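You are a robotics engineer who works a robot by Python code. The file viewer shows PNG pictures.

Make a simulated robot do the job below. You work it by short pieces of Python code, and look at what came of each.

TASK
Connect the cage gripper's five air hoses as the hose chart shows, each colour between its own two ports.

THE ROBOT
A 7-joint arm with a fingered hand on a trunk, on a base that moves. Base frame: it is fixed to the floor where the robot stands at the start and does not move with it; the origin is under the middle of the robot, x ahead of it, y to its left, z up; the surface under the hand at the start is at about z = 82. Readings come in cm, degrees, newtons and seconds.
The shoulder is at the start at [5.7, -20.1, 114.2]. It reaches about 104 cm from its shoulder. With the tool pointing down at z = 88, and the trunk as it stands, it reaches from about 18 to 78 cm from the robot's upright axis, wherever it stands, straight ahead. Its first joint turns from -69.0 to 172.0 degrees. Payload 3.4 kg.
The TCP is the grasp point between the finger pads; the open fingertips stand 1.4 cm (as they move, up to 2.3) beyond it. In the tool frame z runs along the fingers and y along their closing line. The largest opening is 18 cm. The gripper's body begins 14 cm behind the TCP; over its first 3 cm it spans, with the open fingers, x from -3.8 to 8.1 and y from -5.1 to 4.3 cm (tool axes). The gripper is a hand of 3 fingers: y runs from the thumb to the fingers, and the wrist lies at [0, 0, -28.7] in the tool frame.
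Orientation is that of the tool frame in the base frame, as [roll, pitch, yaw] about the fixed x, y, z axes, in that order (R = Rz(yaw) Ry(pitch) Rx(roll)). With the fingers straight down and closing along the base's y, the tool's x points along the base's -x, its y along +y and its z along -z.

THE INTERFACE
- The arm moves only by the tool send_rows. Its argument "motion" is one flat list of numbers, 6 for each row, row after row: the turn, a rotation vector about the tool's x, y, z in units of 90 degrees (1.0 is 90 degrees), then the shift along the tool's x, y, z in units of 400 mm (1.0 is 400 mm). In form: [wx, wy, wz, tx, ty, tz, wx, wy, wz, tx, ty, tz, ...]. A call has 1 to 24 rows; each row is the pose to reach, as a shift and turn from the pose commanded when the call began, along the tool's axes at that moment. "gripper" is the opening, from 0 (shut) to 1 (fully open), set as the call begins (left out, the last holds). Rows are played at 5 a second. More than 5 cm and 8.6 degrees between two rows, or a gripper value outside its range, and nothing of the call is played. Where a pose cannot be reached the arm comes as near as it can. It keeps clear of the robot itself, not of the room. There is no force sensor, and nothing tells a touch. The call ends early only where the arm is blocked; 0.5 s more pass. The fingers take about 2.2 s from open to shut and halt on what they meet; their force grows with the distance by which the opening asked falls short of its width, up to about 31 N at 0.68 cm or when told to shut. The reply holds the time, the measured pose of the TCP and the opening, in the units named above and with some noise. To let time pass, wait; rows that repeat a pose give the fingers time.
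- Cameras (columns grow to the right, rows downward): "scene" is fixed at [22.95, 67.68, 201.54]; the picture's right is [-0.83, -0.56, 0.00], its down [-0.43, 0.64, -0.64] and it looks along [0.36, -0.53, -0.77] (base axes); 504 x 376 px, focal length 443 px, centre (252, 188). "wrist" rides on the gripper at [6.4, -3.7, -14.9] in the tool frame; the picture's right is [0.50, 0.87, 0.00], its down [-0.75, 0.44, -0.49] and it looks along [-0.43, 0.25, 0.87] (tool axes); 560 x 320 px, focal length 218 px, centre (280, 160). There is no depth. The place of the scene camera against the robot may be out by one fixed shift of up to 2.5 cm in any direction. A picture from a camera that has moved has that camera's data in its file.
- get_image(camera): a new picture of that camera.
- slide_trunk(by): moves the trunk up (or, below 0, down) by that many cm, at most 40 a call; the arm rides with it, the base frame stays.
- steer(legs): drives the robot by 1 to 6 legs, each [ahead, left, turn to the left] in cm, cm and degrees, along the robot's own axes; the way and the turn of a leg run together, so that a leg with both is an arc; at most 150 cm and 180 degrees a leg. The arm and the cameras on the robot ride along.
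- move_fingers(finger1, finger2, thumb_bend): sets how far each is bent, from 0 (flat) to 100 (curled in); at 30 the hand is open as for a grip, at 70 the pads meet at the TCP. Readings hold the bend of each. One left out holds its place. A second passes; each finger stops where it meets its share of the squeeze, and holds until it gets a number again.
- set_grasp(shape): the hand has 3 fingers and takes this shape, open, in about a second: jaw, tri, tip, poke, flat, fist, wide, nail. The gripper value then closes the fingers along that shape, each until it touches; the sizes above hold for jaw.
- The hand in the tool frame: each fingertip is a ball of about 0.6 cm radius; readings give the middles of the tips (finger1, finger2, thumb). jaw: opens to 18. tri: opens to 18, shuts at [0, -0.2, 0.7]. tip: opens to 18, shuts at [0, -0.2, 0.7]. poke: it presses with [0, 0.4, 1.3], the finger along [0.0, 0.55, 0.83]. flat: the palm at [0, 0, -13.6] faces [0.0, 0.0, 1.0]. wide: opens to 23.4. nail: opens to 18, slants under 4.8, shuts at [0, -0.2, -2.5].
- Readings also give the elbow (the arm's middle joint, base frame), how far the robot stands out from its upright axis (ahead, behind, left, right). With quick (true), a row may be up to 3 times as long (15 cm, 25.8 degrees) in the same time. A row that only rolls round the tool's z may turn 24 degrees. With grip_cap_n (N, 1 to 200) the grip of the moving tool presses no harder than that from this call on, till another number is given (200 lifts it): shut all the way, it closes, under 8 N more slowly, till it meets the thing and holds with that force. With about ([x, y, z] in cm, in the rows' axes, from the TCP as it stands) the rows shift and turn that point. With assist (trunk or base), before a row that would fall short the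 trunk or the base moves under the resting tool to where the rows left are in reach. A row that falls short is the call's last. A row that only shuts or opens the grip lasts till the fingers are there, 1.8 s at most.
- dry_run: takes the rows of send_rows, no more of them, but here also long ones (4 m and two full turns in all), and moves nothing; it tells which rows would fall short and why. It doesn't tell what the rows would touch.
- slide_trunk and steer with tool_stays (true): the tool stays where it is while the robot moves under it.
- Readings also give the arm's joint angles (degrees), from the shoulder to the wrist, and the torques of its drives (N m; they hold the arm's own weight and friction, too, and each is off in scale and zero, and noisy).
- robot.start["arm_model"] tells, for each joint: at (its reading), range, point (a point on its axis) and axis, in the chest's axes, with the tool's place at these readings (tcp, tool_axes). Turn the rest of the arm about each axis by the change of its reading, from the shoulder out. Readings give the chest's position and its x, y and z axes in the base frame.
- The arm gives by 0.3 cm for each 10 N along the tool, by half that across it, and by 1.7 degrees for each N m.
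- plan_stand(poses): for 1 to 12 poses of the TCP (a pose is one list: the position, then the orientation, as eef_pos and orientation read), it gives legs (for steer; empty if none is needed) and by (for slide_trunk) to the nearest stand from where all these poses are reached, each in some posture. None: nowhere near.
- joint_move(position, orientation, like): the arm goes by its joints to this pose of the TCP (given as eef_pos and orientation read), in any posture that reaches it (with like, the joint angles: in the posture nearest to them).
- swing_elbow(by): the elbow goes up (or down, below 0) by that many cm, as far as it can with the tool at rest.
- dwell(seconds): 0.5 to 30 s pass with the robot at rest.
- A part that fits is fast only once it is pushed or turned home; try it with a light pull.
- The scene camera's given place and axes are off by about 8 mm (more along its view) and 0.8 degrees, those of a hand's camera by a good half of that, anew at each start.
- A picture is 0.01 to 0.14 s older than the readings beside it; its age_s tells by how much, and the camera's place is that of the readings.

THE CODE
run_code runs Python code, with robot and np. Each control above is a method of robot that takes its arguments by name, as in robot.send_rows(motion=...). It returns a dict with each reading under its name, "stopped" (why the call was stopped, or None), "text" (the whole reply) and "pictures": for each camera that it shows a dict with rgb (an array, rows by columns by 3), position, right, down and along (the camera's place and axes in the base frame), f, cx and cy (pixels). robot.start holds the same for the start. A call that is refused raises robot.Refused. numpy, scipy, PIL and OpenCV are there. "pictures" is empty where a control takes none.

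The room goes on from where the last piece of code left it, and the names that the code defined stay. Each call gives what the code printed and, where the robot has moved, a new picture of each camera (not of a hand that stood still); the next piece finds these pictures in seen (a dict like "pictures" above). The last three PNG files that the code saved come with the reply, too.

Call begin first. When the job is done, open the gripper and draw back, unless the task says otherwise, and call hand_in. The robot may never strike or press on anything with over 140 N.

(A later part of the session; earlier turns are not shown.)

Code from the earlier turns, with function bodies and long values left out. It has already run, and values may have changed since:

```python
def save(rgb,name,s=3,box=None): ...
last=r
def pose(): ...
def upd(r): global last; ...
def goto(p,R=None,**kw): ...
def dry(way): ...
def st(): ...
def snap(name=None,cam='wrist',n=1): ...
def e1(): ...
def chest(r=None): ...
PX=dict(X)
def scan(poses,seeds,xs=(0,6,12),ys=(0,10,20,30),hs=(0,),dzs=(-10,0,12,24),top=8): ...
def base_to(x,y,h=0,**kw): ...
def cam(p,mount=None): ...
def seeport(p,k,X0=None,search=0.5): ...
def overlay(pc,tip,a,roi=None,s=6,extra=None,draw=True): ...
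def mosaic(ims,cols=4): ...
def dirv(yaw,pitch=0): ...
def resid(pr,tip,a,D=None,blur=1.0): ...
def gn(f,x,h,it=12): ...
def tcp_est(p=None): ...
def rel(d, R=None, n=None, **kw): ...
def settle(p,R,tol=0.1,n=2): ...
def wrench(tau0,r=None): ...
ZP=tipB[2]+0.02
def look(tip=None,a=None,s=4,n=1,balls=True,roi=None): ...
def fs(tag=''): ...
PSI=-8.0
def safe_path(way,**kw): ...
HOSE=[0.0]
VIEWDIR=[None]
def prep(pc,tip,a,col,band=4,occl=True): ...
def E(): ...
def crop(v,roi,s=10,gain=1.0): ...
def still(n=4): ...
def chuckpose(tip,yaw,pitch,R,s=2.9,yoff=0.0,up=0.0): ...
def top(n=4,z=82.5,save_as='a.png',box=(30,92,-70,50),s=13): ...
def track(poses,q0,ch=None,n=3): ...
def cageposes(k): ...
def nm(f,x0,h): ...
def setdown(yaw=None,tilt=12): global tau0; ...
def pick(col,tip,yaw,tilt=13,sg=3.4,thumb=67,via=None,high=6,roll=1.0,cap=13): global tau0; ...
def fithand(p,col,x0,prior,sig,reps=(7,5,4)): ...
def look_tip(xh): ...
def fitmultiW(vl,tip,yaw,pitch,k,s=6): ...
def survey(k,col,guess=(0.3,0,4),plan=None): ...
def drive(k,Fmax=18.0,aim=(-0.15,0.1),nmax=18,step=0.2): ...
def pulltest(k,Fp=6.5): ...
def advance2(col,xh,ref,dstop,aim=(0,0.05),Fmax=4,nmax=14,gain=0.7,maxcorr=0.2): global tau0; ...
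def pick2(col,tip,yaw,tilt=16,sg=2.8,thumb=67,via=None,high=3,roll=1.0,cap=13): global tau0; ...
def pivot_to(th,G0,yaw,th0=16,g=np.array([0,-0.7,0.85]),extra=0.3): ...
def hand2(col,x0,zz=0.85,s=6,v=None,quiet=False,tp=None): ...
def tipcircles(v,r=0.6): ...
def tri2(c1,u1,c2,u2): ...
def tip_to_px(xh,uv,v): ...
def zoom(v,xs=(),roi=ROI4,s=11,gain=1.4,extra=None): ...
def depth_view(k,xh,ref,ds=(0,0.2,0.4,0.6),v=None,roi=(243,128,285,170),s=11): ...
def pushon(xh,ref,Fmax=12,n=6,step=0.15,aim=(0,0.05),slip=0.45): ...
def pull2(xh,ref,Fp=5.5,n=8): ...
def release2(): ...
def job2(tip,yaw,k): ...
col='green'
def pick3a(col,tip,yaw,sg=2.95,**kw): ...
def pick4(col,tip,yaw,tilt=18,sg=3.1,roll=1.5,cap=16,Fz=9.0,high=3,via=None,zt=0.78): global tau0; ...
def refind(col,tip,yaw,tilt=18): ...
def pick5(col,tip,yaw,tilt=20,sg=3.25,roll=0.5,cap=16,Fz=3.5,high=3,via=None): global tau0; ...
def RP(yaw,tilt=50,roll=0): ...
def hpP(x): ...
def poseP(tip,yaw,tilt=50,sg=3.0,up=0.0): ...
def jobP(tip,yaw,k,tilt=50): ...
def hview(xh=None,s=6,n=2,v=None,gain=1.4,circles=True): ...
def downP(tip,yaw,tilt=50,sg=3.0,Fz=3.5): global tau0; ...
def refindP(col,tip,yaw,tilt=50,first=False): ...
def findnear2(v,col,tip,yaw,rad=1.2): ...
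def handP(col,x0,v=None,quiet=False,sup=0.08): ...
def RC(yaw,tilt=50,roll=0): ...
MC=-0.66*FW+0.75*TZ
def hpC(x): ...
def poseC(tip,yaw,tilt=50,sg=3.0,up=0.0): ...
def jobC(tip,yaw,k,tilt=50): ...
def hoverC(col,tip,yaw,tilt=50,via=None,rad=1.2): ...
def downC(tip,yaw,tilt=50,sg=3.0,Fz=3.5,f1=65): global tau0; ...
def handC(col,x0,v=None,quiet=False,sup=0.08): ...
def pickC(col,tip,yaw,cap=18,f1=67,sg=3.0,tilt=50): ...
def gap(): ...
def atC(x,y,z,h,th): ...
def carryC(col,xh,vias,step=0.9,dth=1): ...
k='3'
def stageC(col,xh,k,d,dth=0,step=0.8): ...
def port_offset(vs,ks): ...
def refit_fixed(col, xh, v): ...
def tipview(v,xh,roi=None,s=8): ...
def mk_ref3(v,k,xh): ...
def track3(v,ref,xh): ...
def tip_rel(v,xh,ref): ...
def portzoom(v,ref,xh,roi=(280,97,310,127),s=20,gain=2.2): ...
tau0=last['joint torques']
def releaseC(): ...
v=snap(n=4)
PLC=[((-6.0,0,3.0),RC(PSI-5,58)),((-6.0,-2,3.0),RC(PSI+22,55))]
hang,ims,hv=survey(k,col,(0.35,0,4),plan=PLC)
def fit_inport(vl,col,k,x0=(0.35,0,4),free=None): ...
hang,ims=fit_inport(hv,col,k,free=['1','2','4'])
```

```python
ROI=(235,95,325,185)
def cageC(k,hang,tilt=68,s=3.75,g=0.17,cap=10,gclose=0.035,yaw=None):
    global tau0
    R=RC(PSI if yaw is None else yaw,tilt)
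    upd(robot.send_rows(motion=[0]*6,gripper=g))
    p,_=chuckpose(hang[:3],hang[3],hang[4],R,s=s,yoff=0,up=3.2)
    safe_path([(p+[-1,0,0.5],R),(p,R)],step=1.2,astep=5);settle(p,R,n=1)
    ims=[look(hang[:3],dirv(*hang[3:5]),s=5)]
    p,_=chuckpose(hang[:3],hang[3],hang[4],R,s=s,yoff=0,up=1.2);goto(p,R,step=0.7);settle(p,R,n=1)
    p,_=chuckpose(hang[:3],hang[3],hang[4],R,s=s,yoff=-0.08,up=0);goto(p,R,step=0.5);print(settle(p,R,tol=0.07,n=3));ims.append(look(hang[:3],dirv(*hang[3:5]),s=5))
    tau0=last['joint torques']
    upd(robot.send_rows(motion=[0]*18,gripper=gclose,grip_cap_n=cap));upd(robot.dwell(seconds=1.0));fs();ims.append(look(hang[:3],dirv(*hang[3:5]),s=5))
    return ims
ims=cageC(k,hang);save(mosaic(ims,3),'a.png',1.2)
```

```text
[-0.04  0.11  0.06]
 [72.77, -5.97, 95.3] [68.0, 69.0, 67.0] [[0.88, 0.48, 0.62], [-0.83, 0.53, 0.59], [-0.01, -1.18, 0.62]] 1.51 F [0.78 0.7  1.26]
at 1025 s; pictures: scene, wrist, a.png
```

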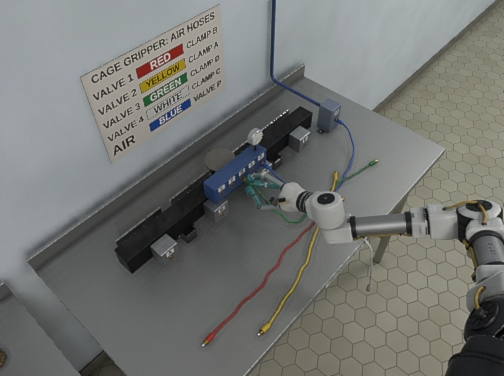

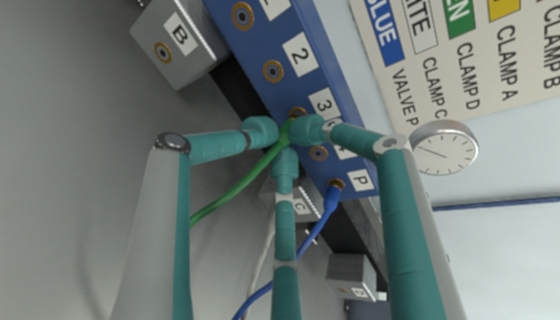

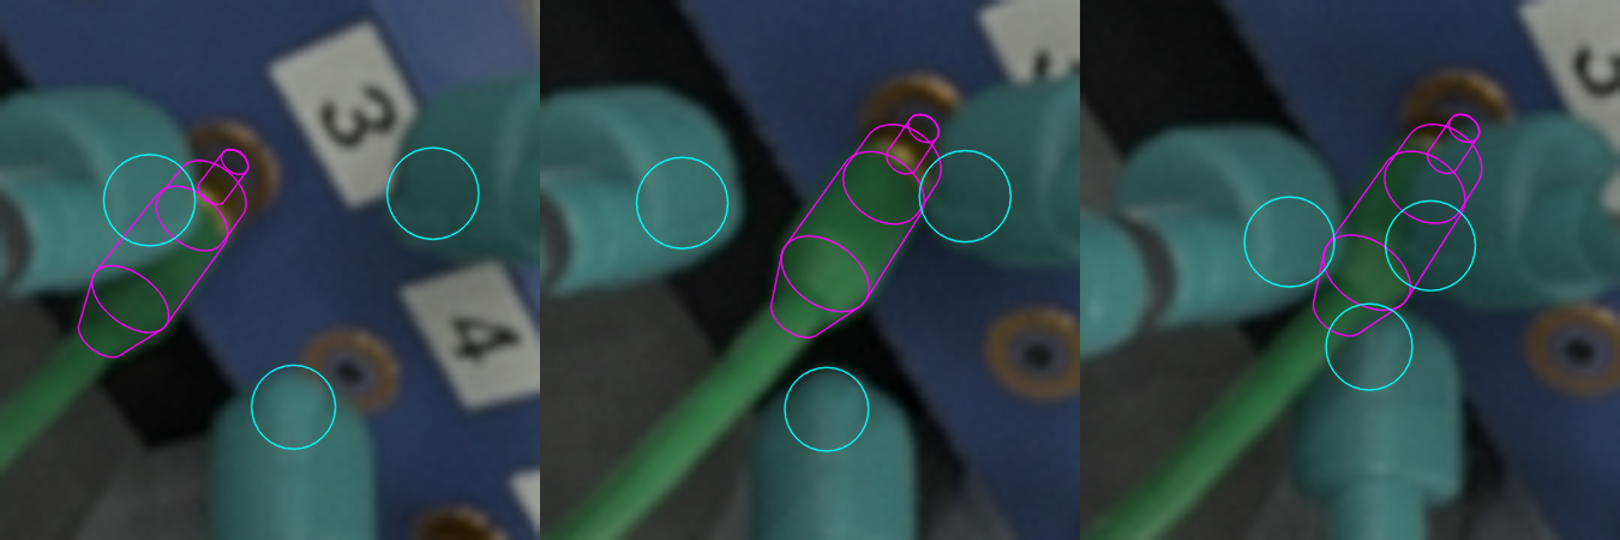

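```python
ims=drive(k,aim=(-0.15,0.15));save(mosaic(ims[-8:]),'a.png',1.5)
```

```text
centre [-3.53 -0.2  -0.48] r 1.03 F [0.7 0.8 1.3] [ 0.88  0.48  0.62 -0.83  0.53  0.59 -0.01 -1.18  0.62]
centre [-3.46 -0.34 -0.35] r 1.03 F [-1.3  0.4 -1.3] [ 0.88  0.48  0.62 -0.83  0.53  0.59 -0.01 -1.18  0.62]
centre [-3.57 -0.21  0.09] r 1.01 F [-2.8 -0.3 -0.9] [ 0.86  0.48  0.47 -0.9   0.42  0.58 -0.01 -1.12  0.64]
centre [-3.48 -0.3  -0.02] r 1.01 F [-11.2  -1.    0.5] [ 0.75  0.45  0.61 -0.94  0.56  0.58 -0.01 -1.12  0.64]
centre [-3.33 -0.07  0.11] r 1.03 F [-10.4  -0.9  -1.1] [ 0.72  0.52  0.53 -0.9   0.42  0.61  0.01 -1.26  0.59]
centre [-3.3  -0.08 -0.02] r 1.00 F [-15.6  -1.2   0.5] [ 0.67  0.39  0.55 -0.9   0.42  0.61  0.01 -1.26  0.59]
centre [-2.97 -0.03 -0.04] r 1.00 F [-14.8  -1.6  -0.1] [ 0.67  0.39  0.55 -0.9   0.42  0.61  0.01 -1.26  0.59]
centre [-2.93 -0.11  0.04] r 1.00 F [-15.2  -0.9  -1.1] [ 0.67  0.39  0.55 -0.9   0.42  0.61  0.01 -1.26  0.59]
centre [-2.87 -0.09  0.09] r 0.99 F [-21.4  -1.3  -0.7] [ 0.67  0.39  0.55 -0.98  0.27  0.63  0.01 -1.26  0.59]
at 1030 s; pictures: scene, wrist, a.png
```

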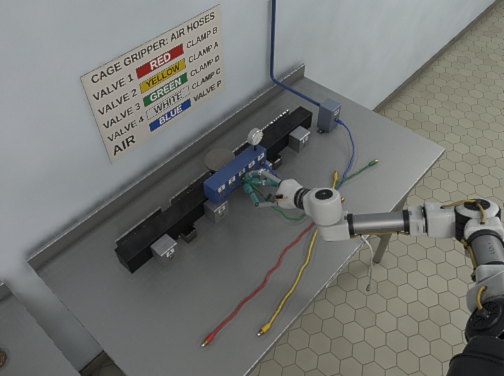

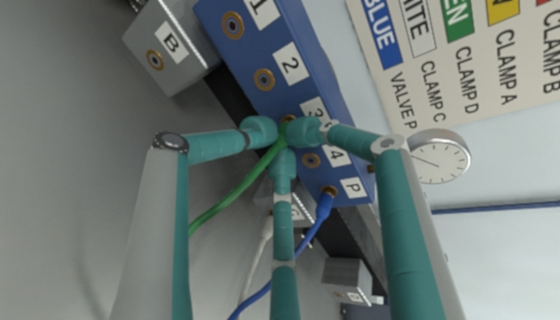

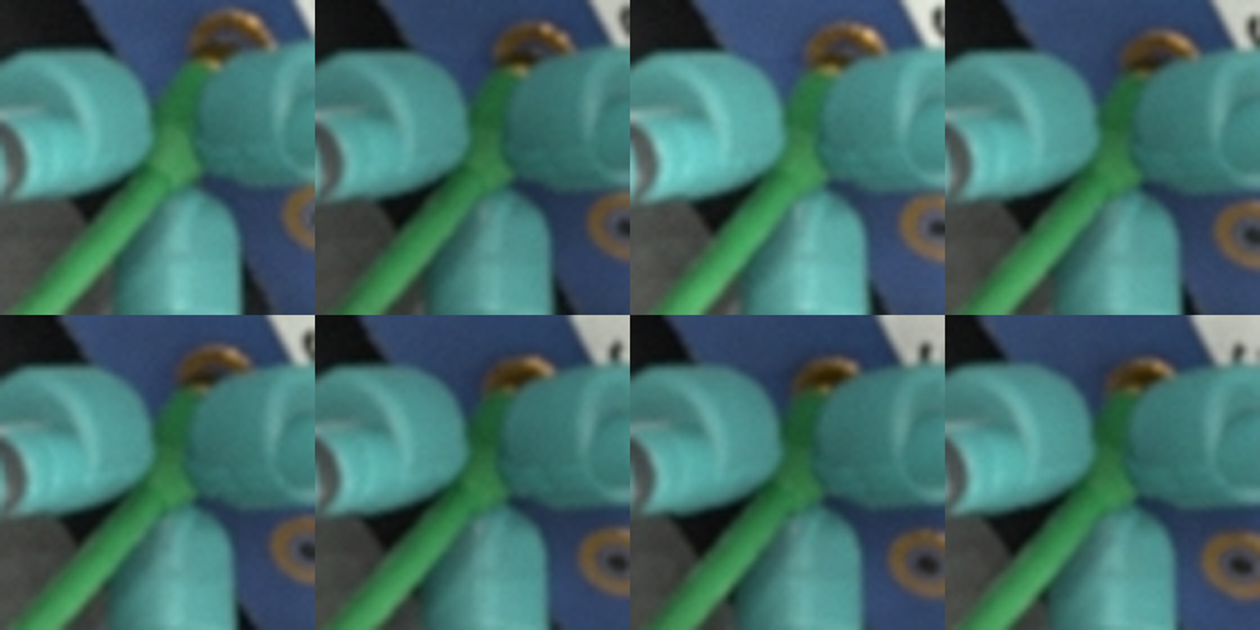

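```python
pulltest(k)
def releaseCage():
    upd(robot.send_rows(motion=[0]*12,gripper=0.17))
    rel(E().T@np.array([-0.5,0,0.8]),step=0.5)
    rel(E().T@np.array([-1.0,0,3.0]),step=0.8)
    upd(robot.send_rows(motion=[0]*6,gripper=0.24))
releaseCage()
def views2(k,plan=None):
    hv=[]
    for dp,R in plan or PLC:
        safe_path([(PX[k]+E().T@np.array(dp),R)],step=1.5);hv.append(snap(n=3))
    return hv
hv=views2(k);x,ims=fit_inport(hv,col,k,(0.8,0,2),free=['1','2','4']);save(mosaic(ims,2),'a.png',1.2)
safe_path([(np.array([58,-5,112.]),RC(10,35))],step=3);st()
```

```text
pull [-2.94 -0.11  0.17] F [-3.8  0.6 -3.2]
pull [-3.08 -0.08  0.35] F [ 1.   0.7 -3. ]
pull [-3.18 -0.18  0.23] F [ 1.4  1.1 -1. ]
pull [-3.31 -0.16  0.24] F [ 3.4  1.2 -0.9]
pull [-3.51 -0.37  0.1 ] F [0.8 0.  0.9]
pull [-3.74 -0.35  0.14] F [ 2.7  1.  -0.3]
depth 1.06 yaw 5.4 pitch 8.8 port offset [ 0.04 -0.09  0.03]
pos [57.83, -5.03, 112.09] ori [160.5, -30.0, 45.2] w 4.19 q [63.5, 88.5, -48.3, 122.2, 81.9, -69.8, 85.2] base [1.02, 40.14, -0.2] trunk [-36.9, 17.3]
at 1044 s; pictures: scene, wrist, a.png
```

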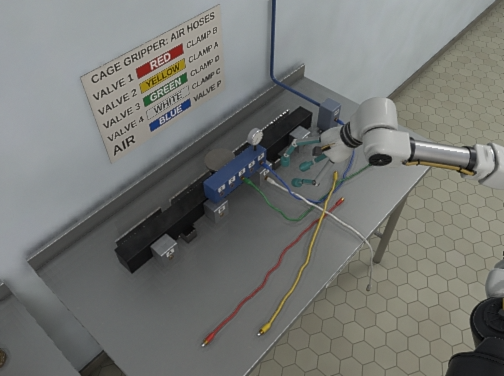

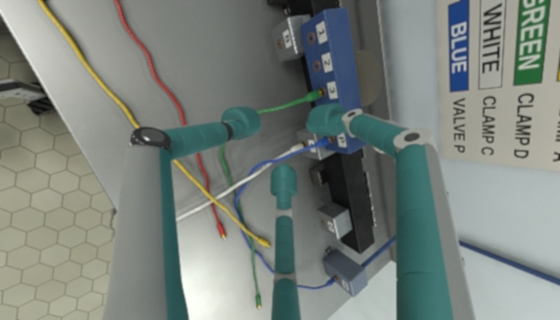

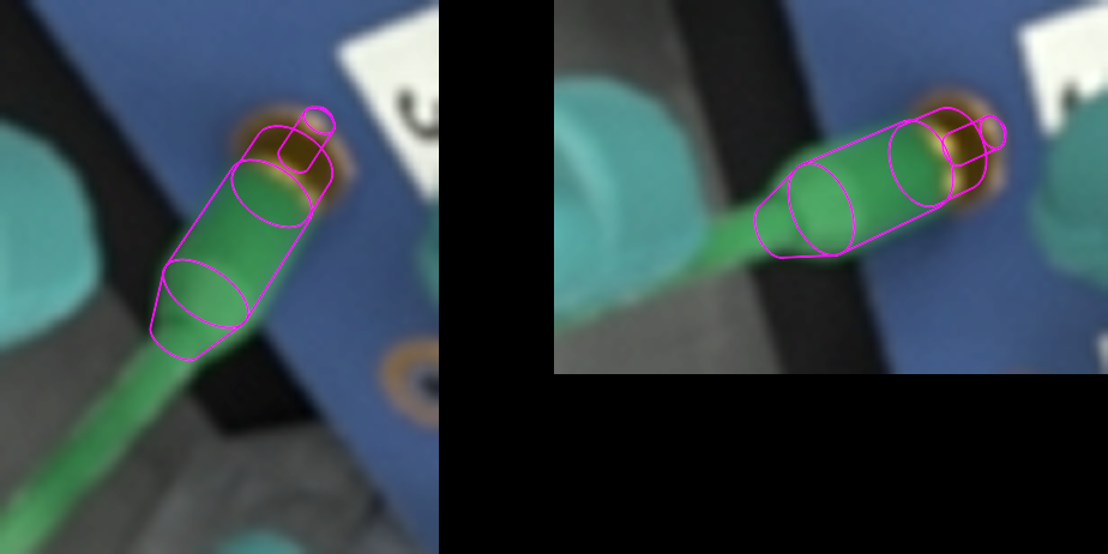

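```python
top()
tipg=np.array([58,38.6,ZP])
res=scan(jobC(tipg,88,'B')+[(PX['B']-3*e1(),RC(PSI,66))],[last['joint angles'],[43,49,-38,75,107,-77,-19]],xs=(0,4),ys=(40,48,56),dzs=(-10,0,8),top=6)
print(track(jobC(tipg,88,'B')+[(PX['B']-3*e1(),RC(PSI,66))],[43,49,-38,75,107,-77,-19],chest()))
```

```text
31 (0, 56, 0, -10) [ 46.8   55.46 -40.38  92.98 111.16 -77.44  -4.12] [ 16.93  50.6  -15.73  96.79  17.29 -38.65  98.95] [ 21.19   5.43 101.33] [12.4   6.77 92.78]
31 (0, 56, 0, -10) [ 47.72  55.97 -41.88  92.93 111.91 -76.72  -4.42] [ 16.97  50.82 -15.99  96.77  17.2  -38.53  99.3 ] [ 21.23   5.26 101.74] [12.39  6.69 92.88]
29 (0, 48, 0, 0) [ 40.1   45.82 -43.34  91.77 100.84 -69.46  -4.29] [ 12.68  29.75 -10.4   92.52   2.45 -36.74  91.45] [ 22.29   1.89 105.41] [12.38  9.37 93.71]
29 (0, 48, 0, 0) [ 41.44  46.7  -45.64  91.71 102.19 -68.13  -4.58] [ 12.69  29.98 -10.65  92.49   2.33 -36.66  91.86] [ 22.48   1.52 106.07] [12.37  9.25 93.78]
28 (0, 40, 0, 0) [ 42.34  40.85 -49.1   95.45  95.   -64.28   4.15] [ 12.94  22.24 -13.53  95.67  -7.81 -41.78  94.99] [ 24.41  -3.38 104.3 ] [12.93  6.1  91.58]
28 (0, 40, 0, 0) [ 43.91  41.79 -51.61  95.42  96.44 -62.67   3.97] [ 12.96  22.47 -13.76  95.65  -7.87 -41.76  95.37] [ 24.7   -3.82 105.08] [12.93  5.96 91.64]
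([array([ 46.68,  44.93, -47.73, 104.04,  97.25, -66.96,  12.7 ]), array([ 41.34,  41.8 , -48.99,  97.55,  94.68, -63.77,   4.9 ]), array([ 44.91,  44.08, -47.61, 102.68,  96.24, -66.42,  10.9 ]), array([ 13.43,  49.61, -26.19, 113.67,  19.98, -55.91, 100.32]), array([ 24.1 ,  31.42, -22.25,  98.13,  11.11, -63.84,  94.49]), array([ 11.41,  19.92, -10.79,  97.54,  -7.02, -42.32,  90.9 ])], np.float64(26.22683943557854), np.float64(9.743867184369794e-14))
at 1044 s; pictures: a.png
```

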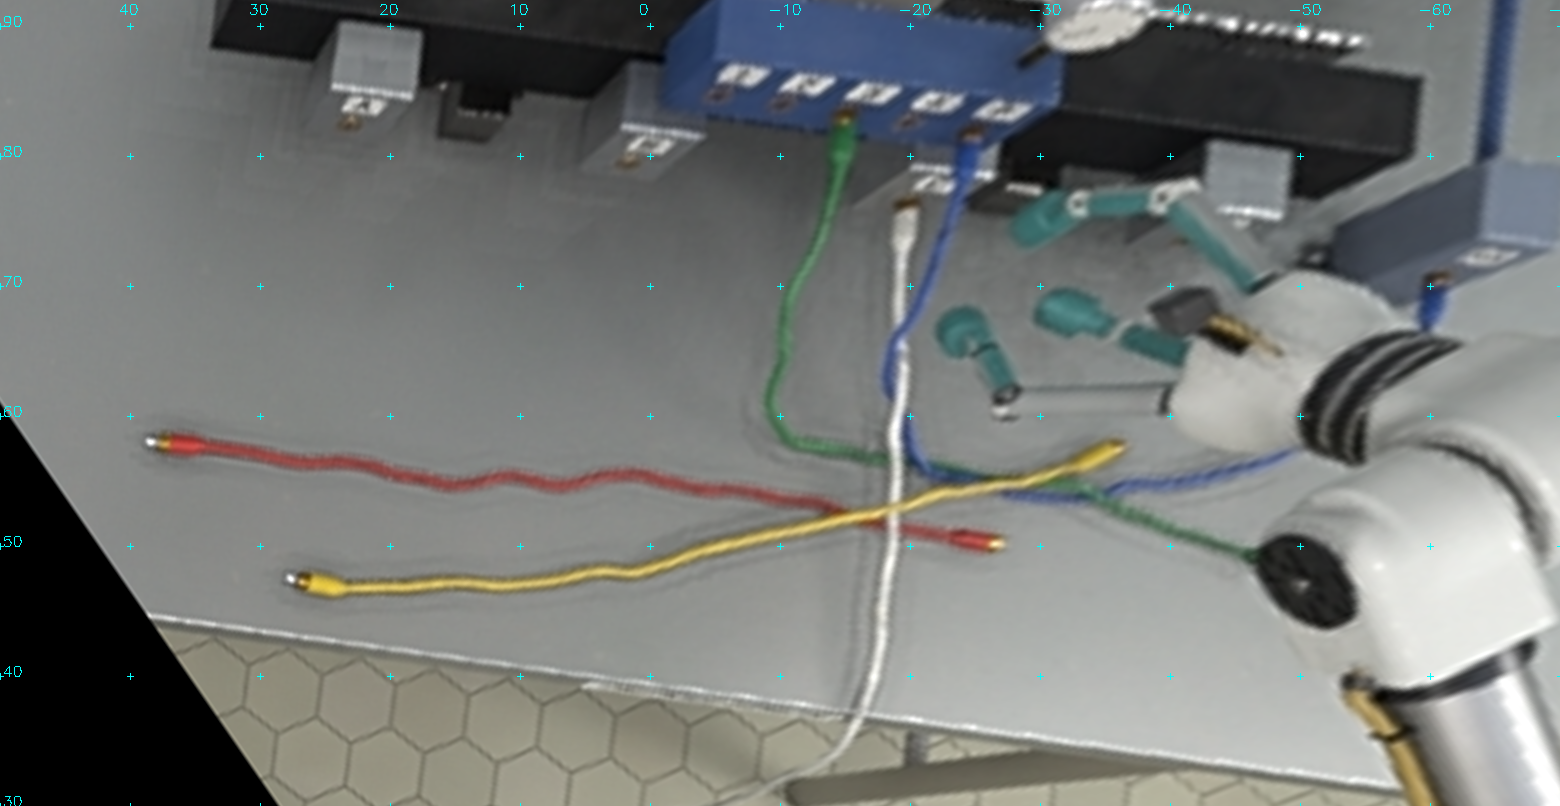

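```python
col='red';k='B'
base_to(0.5,46)
p,R=poseC(tipg,88,50,up=14)
tip,yaw=hoverC(col,tipg,88,via=[(np.array([54,18,110.]),RC(55,40)),(p,R)]);st()
```

```text
off target [57.79 34.54 88.97] [57.89 35.45 89.48]
plug [58.25 38.94 82.7  85.43  0.38] score 0.23 from guess [ 0.25  0.34 -0.  ]
pos [57.97, 35.46, 86.55] ori [149.1, -41.7, 130.3] w 3.5 q [49.9, 50.5, -56.6, 96.3, 106.9, -62.3, -1.0] base [-0.09, 46.44, -0.1] trunk [-36.9, 17.4]
at 1058 s; pictures: scene, wrist, b.png
```

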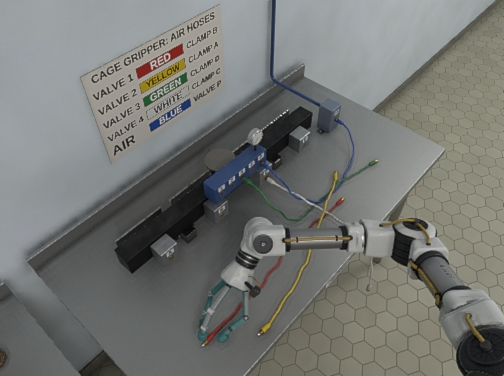

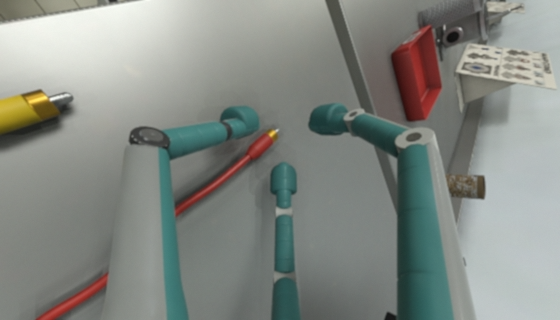

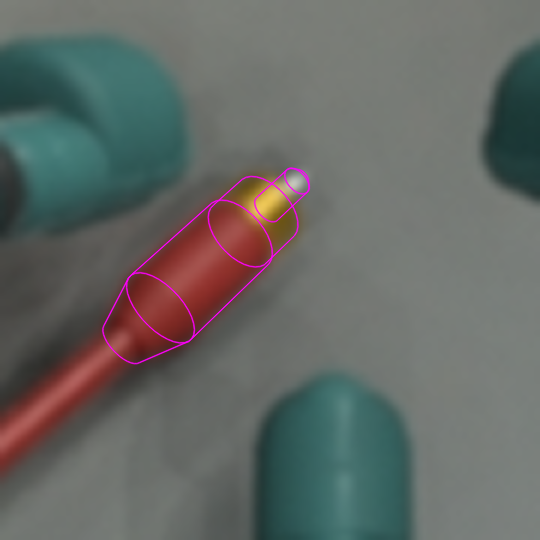

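```python
xh=pickC(col,tip,yaw,f1=69,sg=3.2,tilt=52)
```

```text
tips z [84.08 82.73 82.72] F [-1.4 -0.6  8. ] off (fwd,left) [-0.09  0.19] [[0.74, 0.39, 0.63], [-1.54, 0.89, 0.6], [-0.06, -1.63, 0.65]]
 [58.16, 35.54, 83.67] [69.0, 66.0, 68.0] [[0.57, 0.54, 0.69], [-1.23, 0.79, 0.91], [-0.01, -1.35, 0.81]] 0.45 F [1.39 0.01 5.27]
 [58.03, 35.72, 83.92] [69.0, 66.0, 67.0] [[0.85, 0.36, 0.82], [-1.23, 0.79, 0.91], [-0.02, -1.37, 0.69]] 0.39 F [ 0.3   1.87 -1.78]
 [57.94, 35.5, 84.71] [69.0, 66.0, 67.0] [[0.85, 0.36, 0.82], [-1.13, 0.81, 1.04], [-0.02, -1.37, 0.69]] 0.39 F [-0.76  0.81 -1.04]
hand [-0.18  0.05  3.4   4.52 55.1  -5.56] (mid -0.05 -0.05) res 0.134 | world tip [58.06 39.16 83.58] yaw 90.1 pitch -2.7
[0.006, 0.005]
at 1075 s; pictures: scene, wrist, a.png
```

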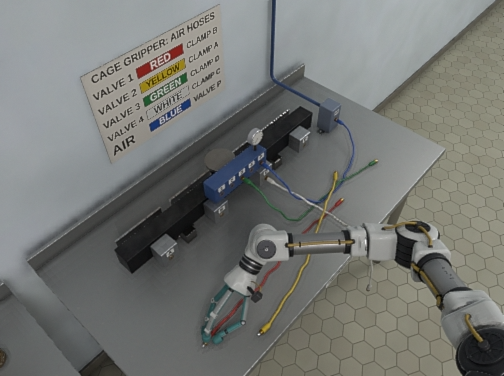

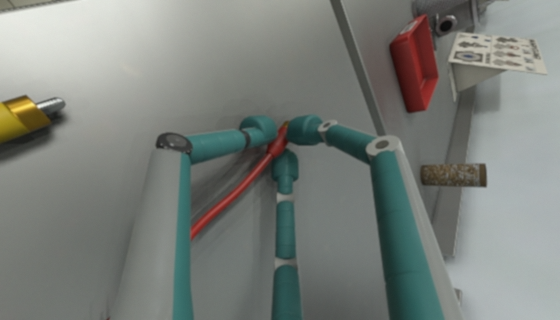

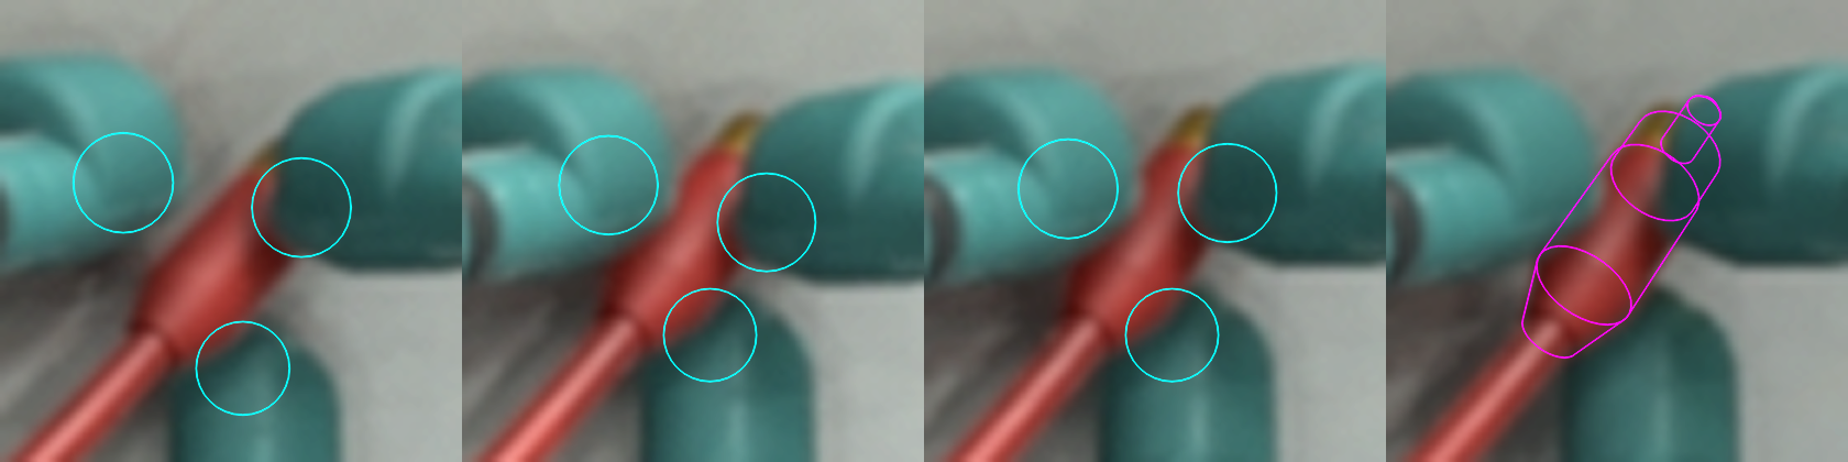

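```python
upd(robot.move_fingers(finger2=69));upd(robot.dwell(seconds=0.5));fs();print(gap());ims=[hview()]
rel([0,0,0.7],step=0.4);fs();xh,im,v=handC(col,[0.3,0,3.3,12,48]);ims.append(im)
save(mosaic(ims,4),'a.png',1.3)
```

```text
[57.98, 35.5, 84.74] [69.0, 66.0, 67.0] [[0.82, 0.42, 0.74], [-1.45, 0.63, 0.96], [0.02, -1.12, 0.69]] 0.22 F [ 0.21  1.21 -0.98]
2.3013691576972173
 [57.96, 35.6, 85.54] [69.0, 66.0, 67.0] [[0.82, 0.42, 0.74], [-1.45, 0.63, 0.96], [0.02, -1.12, 0.69]] 0.22 F [ 0.65  1.68 -1.8 ]
hand [-0.18 -0.08  3.3  -2.95 58.22 -6.44] (mid -0.15 -0.11) res 0.153 | world tip [58.5  39.03 84.11] yaw 82.5 pitch -5.9
at 1078 s; pictures: scene, wrist, a.png
```

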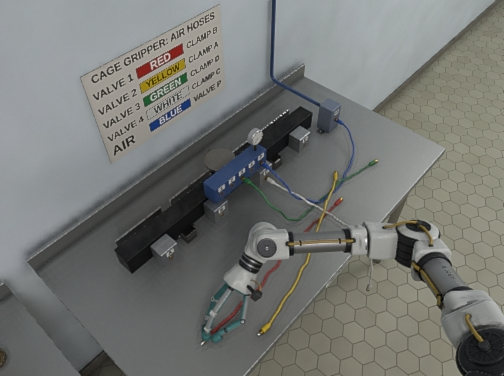

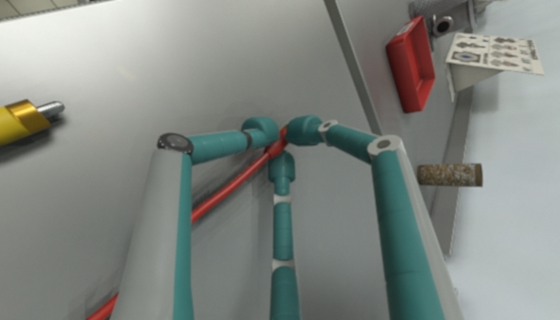

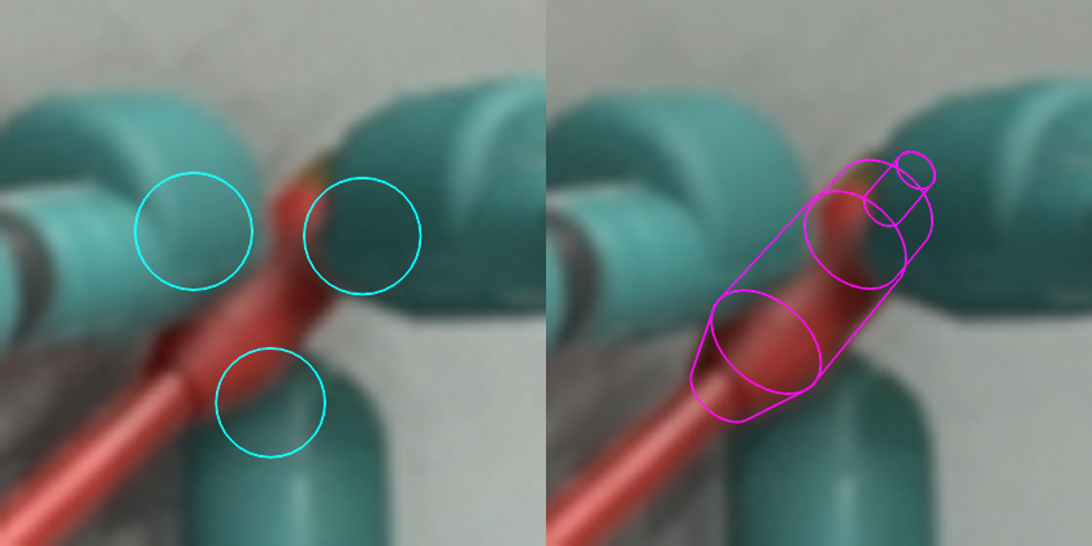

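```python
def setdownC():
    global tau0
    pe,Re=tcp_est();z=(pe+Re@MC)[2];rel([0,0,-(z-83.0)],step=0.5)
    upd(robot.move_fingers(finger1=63,finger2=63,thumb_bend=63));rel([0,0,2],step=0.5)
def pickC(col,tip,yaw,cap=18,f1=69,sg=3.2,tilt=52,thumb=66,Fz=2.5):
    upd(robot.send_rows(motion=[0]*6,grip_cap_n=cap))
    downC(tip,yaw,tilt,sg,Fz=Fz,f1=f1)
    for i in range(3):
        if wrench(tau0)[2]<4.5: break
        rel([0,0,0.05])
    ims=[hview()]
    upd(robot.move_fingers(thumb_bend=thumb,finger2=69));upd(robot.dwell(seconds=0.5));fs();ims.append(hview())
    rel([0,0,0.6],step=0.25);fs();ims.append(hview())
    rel([0,0,0.8],step=0.4);fs();xh,im,v=handC(col,[0,0,sg,8,tilt-3]);ims.append(im);print('gap %.2f'%gap(),still(3))
    save(mosaic(ims,4),'a.png',1.1)
    return xh
setdownC()
tip,yaw=hoverC(col,np.array([58.3,39,ZP]),84)
xh=pickC(col,tip,yaw)
```

```text
plug [58.12 39.22 82.7  86.49  0.53] score 0.24 from guess [-0.18  0.22  0.  ]
tips z [84.05 82.86 82.67] F [-1.9 -0.5  3. ] off (fwd,left) [-0.05 -0.1 ] [[0.74, 0.47, 0.82], [-1.45, 0.98, 0.64], [-0.04, -1.71, 0.79]]
 [58.07, 35.83, 83.82] [69.0, 69.0, 65.0] [[0.74, 0.42, 0.74], [-0.79, 0.62, 0.69], [0.0, -1.53, 0.58]] 0.57 F [2.16 1.64 1.07]
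 [58.14, 35.77, 84.31] [69.0, 68.0, 66.0] [[0.74, 0.42, 0.74], [-0.91, 0.2, 1.02], [-0.01, -1.79, 0.77]] 0.86 F [ 0.51 -0.27 -0.56]
 [58.02, 35.86, 85.27] [69.0, 68.0, 66.0] [[0.74, 0.42, 0.74], [-0.91, 0.2, 1.02], [-0.01, -1.79, 0.77]] 0.85 F [ 1.05  1.23 -2.16]
hand [ 0.42 -0.26  3.1   6.31 54.43 -6.26] (mid 0.46 -0.20) res 0.128 | world tip [57.41 39.21 83.8 ] yaw 92.8 pitch -2.3
gap 2.20 [0.007, 0.005]
at 1101 s; pictures: scene, wrist, b.png, a.png
```

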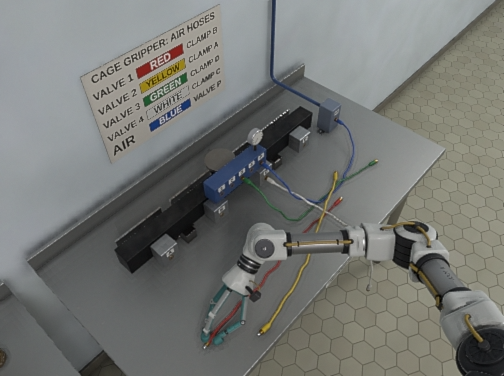

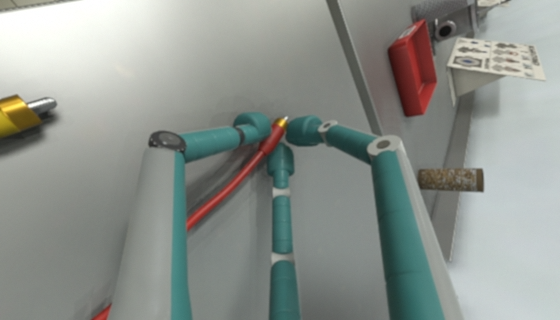

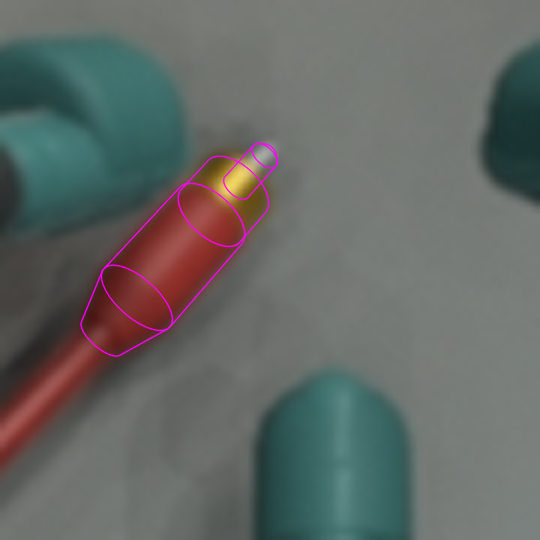

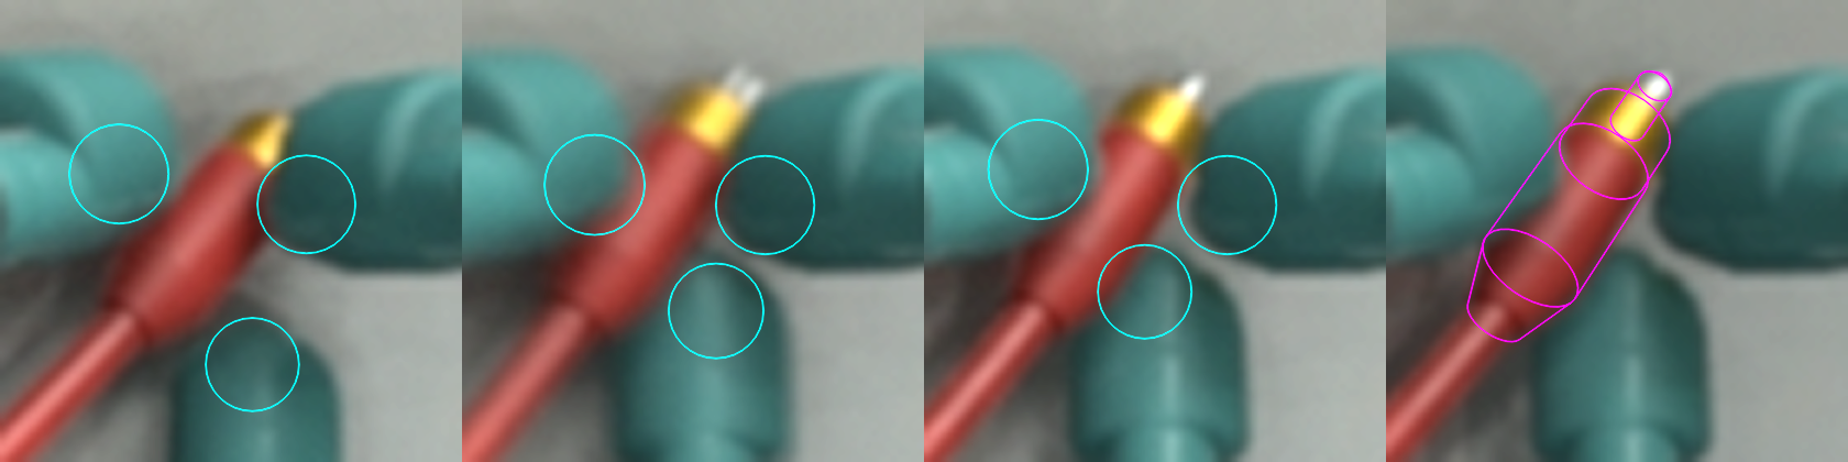

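```python
xh=carryC(col,xh,[(60,34,86,85),(66,28,88,65),(69,19,88.5,45)],dth=-1);top(save_as='b.png')
```

```text
[60.08, 33.81, 86.97] [[0.74, 0.42, 0.74], [-0.91, 0.2, 1.02], [-0.01, -1.79, 0.77]] gap 2.20
hand [ 0.4  -0.29  3.2   6.29 54.41 -7.24] (mid 0.46 -0.19) res 0.127 | world tip [59.96 37.32 85.55] yaw 84.7 pitch -1.1
[65.99, 27.87, 88.91] [[0.74, 0.42, 0.74], [-0.91, 0.2, 1.02], [-0.01, -1.79, 0.77]] gap 2.20
hand [ 0.39 -0.34  3.26  5.42 52.65 -6.46] (mid 0.46 -0.19) res 0.135 | world tip [67.03 31.25 87.51] yaw 64.0 pitch 0.7
[68.87, 18.82, 89.41] [[0.74, 0.42, 0.74], [-0.91, 0.2, 1.02], [-0.01, -1.79, 0.77]] gap 2.20
hand [  0.42  -0.3    3.22   4.62  51.22 -10.23] (mid 0.46 -0.20) res 0.137 | world tip [70.95 21.55 88.09] yaw 44.3 pitch 0.5
at 1108 s; pictures: scene, wrist, a.png, b.png
```

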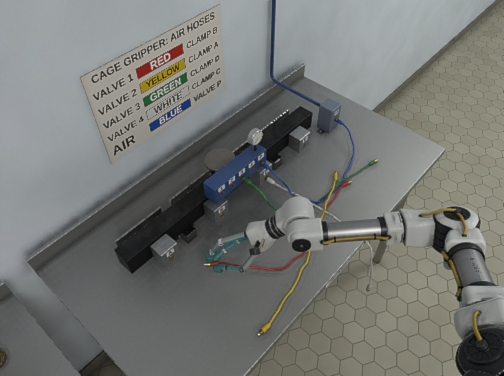

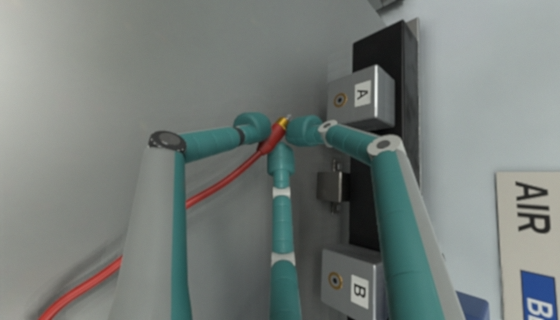

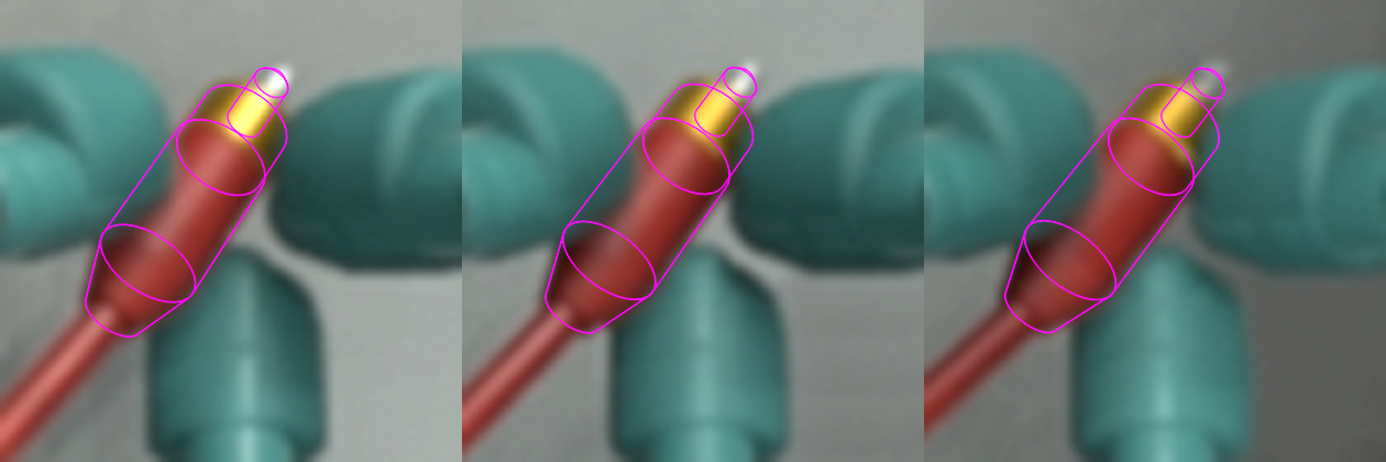

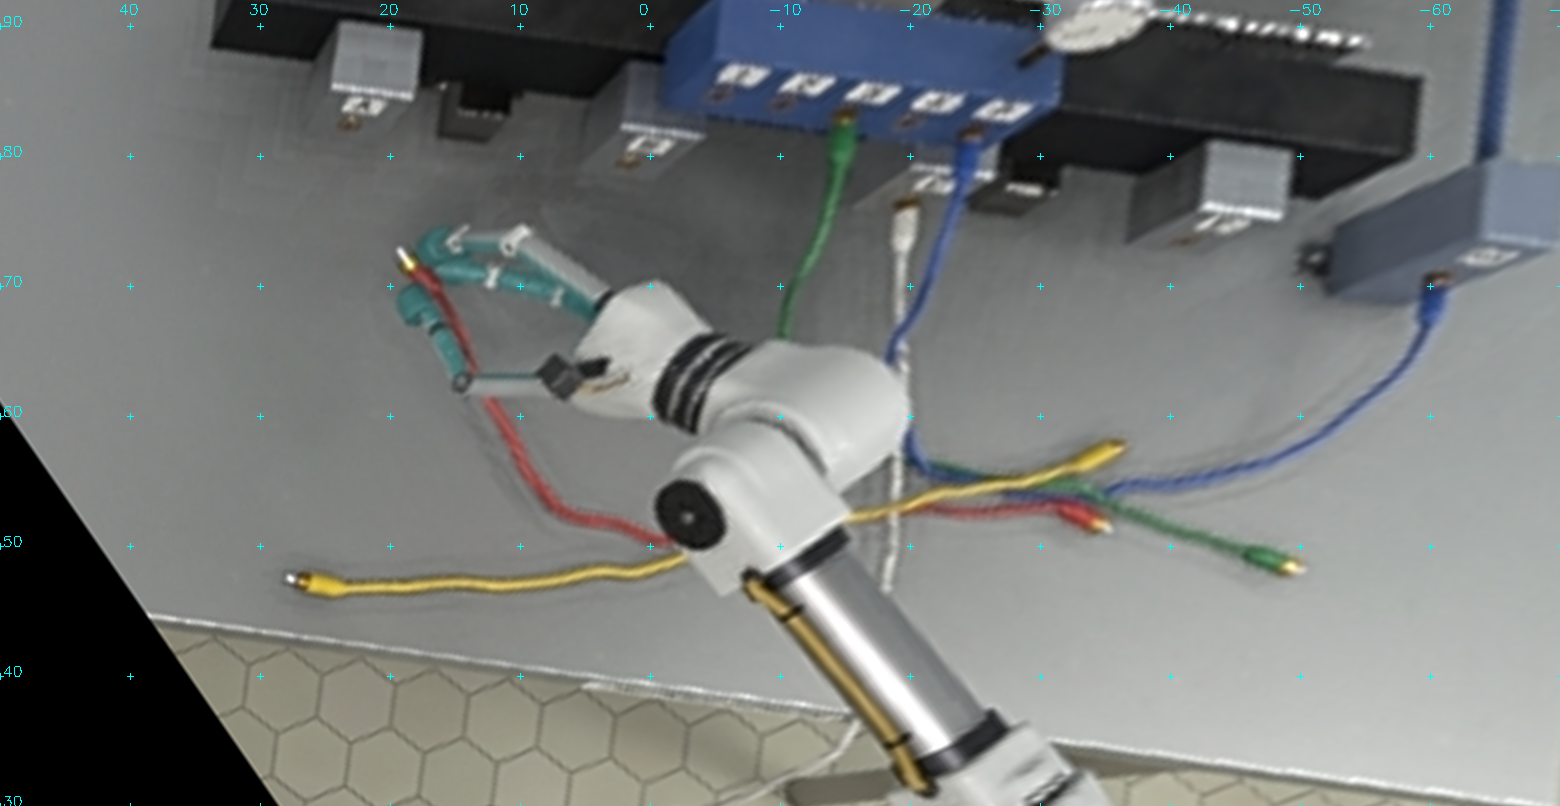

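```python
xh=carryC(col,xh,[(70,11,88.3,18)],dth=-1)
xh,im1,v=stageC(col,xh,k,5.0,dth=-1)
pv=[v];p0,R0=pose()
for d in [(-0.5,0,3.5),(0.5,-3,0),(2.2,0,0)]:
    goto(p0+E().T@np.array(d),R0,step=0.8);pv.append(snap(n=3))
for x in pv: 
    s=seeport(x,k,search=0.6);print(None if s is None else (s['uv'],s['off'],round(s['cost'],2),round(s['teal'],2)))
print(port_offset(pv,[k]),port_offset(pv,['1','2']))
xh,im1,v=handC(col,xh);print(last['fingertips'])
save(mosaic([im1,crop(v,(250,60,350,160),5,1.5)],2),'a.png',1.2)
```

```text
[69.7, 10.83, 89.48] [[0.74, 0.42, 0.74], [-0.91, 0.2, 1.02], [-0.01, -1.79, 0.77]] gap 2.20
hand [  0.46  -0.28   3.14   2.94  45.63 -10.52] (mid 0.46 -0.20) res 0.124 | world tip [72.7  12.35 88.34] yaw 16.1 pitch 4.7
[68.73, 5.1, 88.67] [[0.74, 0.42, 0.74], [-0.84, 0.42, 0.74], [0.02, -1.55, 0.74]] gap 2.15
hand [ 0.28  0.02  3.14 -0.73 42.59 -0.47] (mid 0.28 0.02) res 0.012 | world tip [71.86  4.83 87.7 ] yaw -11.6 pitch 1.8
(array([327.27,  85.3 ]), array([-0.05,  0.1 ]), np.float64(0.09), np.float64(0.0))
(array([306.14,  90.39]), array([-0.02,  0.17]), np.float64(0.08), np.float64(0.0))
(array([310.06,  60.57]), array([-0.1 ,  0.24]), np.float64(0.07), np.float64(0.0))
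(array([316.17,  96.67]), array([-0.07,  0.  ]), np.float64(0.11), np.float64(0.0))
(array([ 0.15, -0.14, -0.03]), np.float64(0.545397007500352), ['B', 'B', 'B', 'B']) (array([ 0.06, -0.16,  0.03]), np.float64(0.9322104895970863), ['1', '2', '1', '2', '1', '2', '1', '2'])
hand [ 0.28  0.02  3.06  1.23 44.26  0.08] (mid 0.28 0.02) res 0.014 | world tip [73.8   4.65 87.54] yaw -9.7 pitch -0.0
[[0.74, 0.42, 0.74], [-0.84, 0.42, 0.74], [0.02, -1.55, 0.74]]
at 1118 s; pictures: scene, wrist, a.png
```

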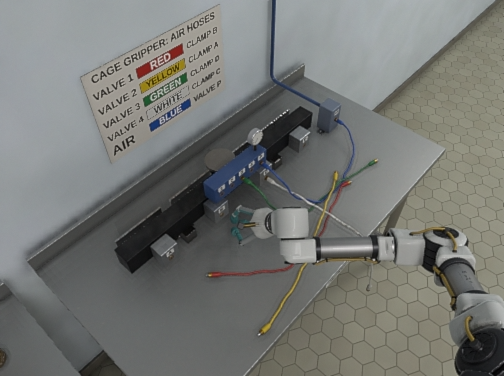

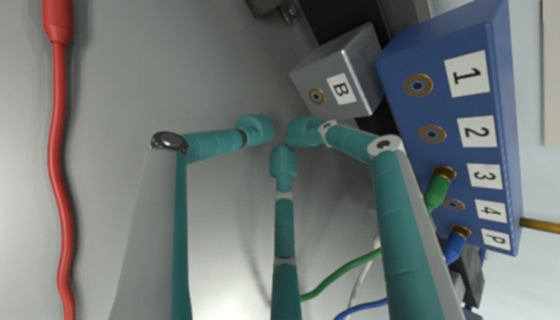

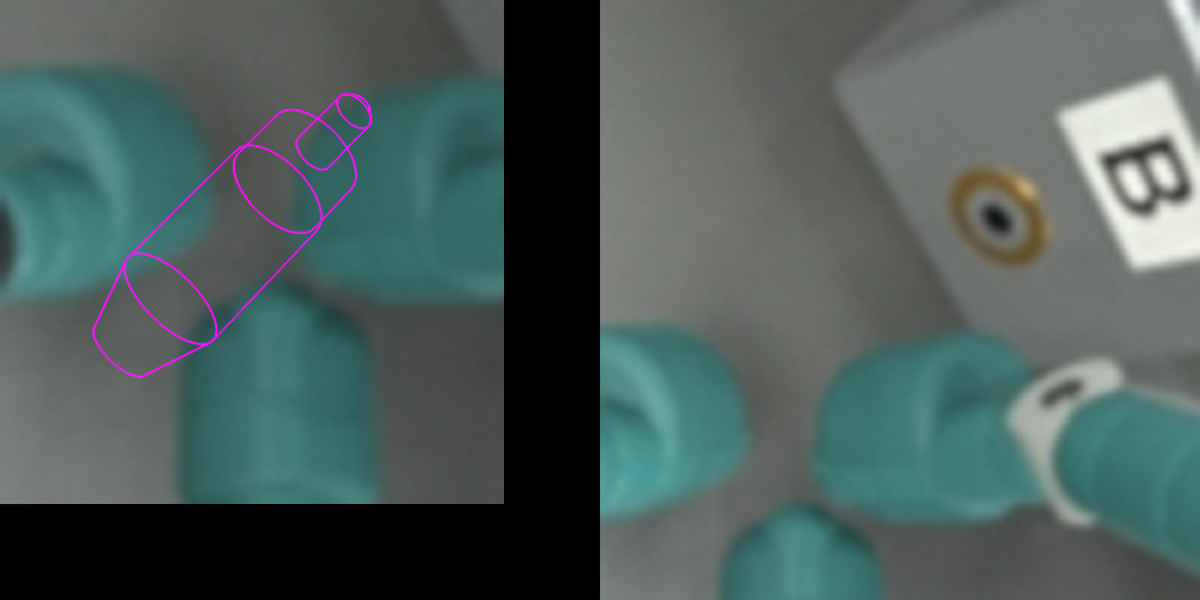

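```python
rel(E().T@np.array([-4,0,3]),step=1)
safe_path([(np.array([58,-5,110.]),RC(10,35))],step=3);top()
```

```text
at 1122 s; pictures: scene, wrist, a.png
```

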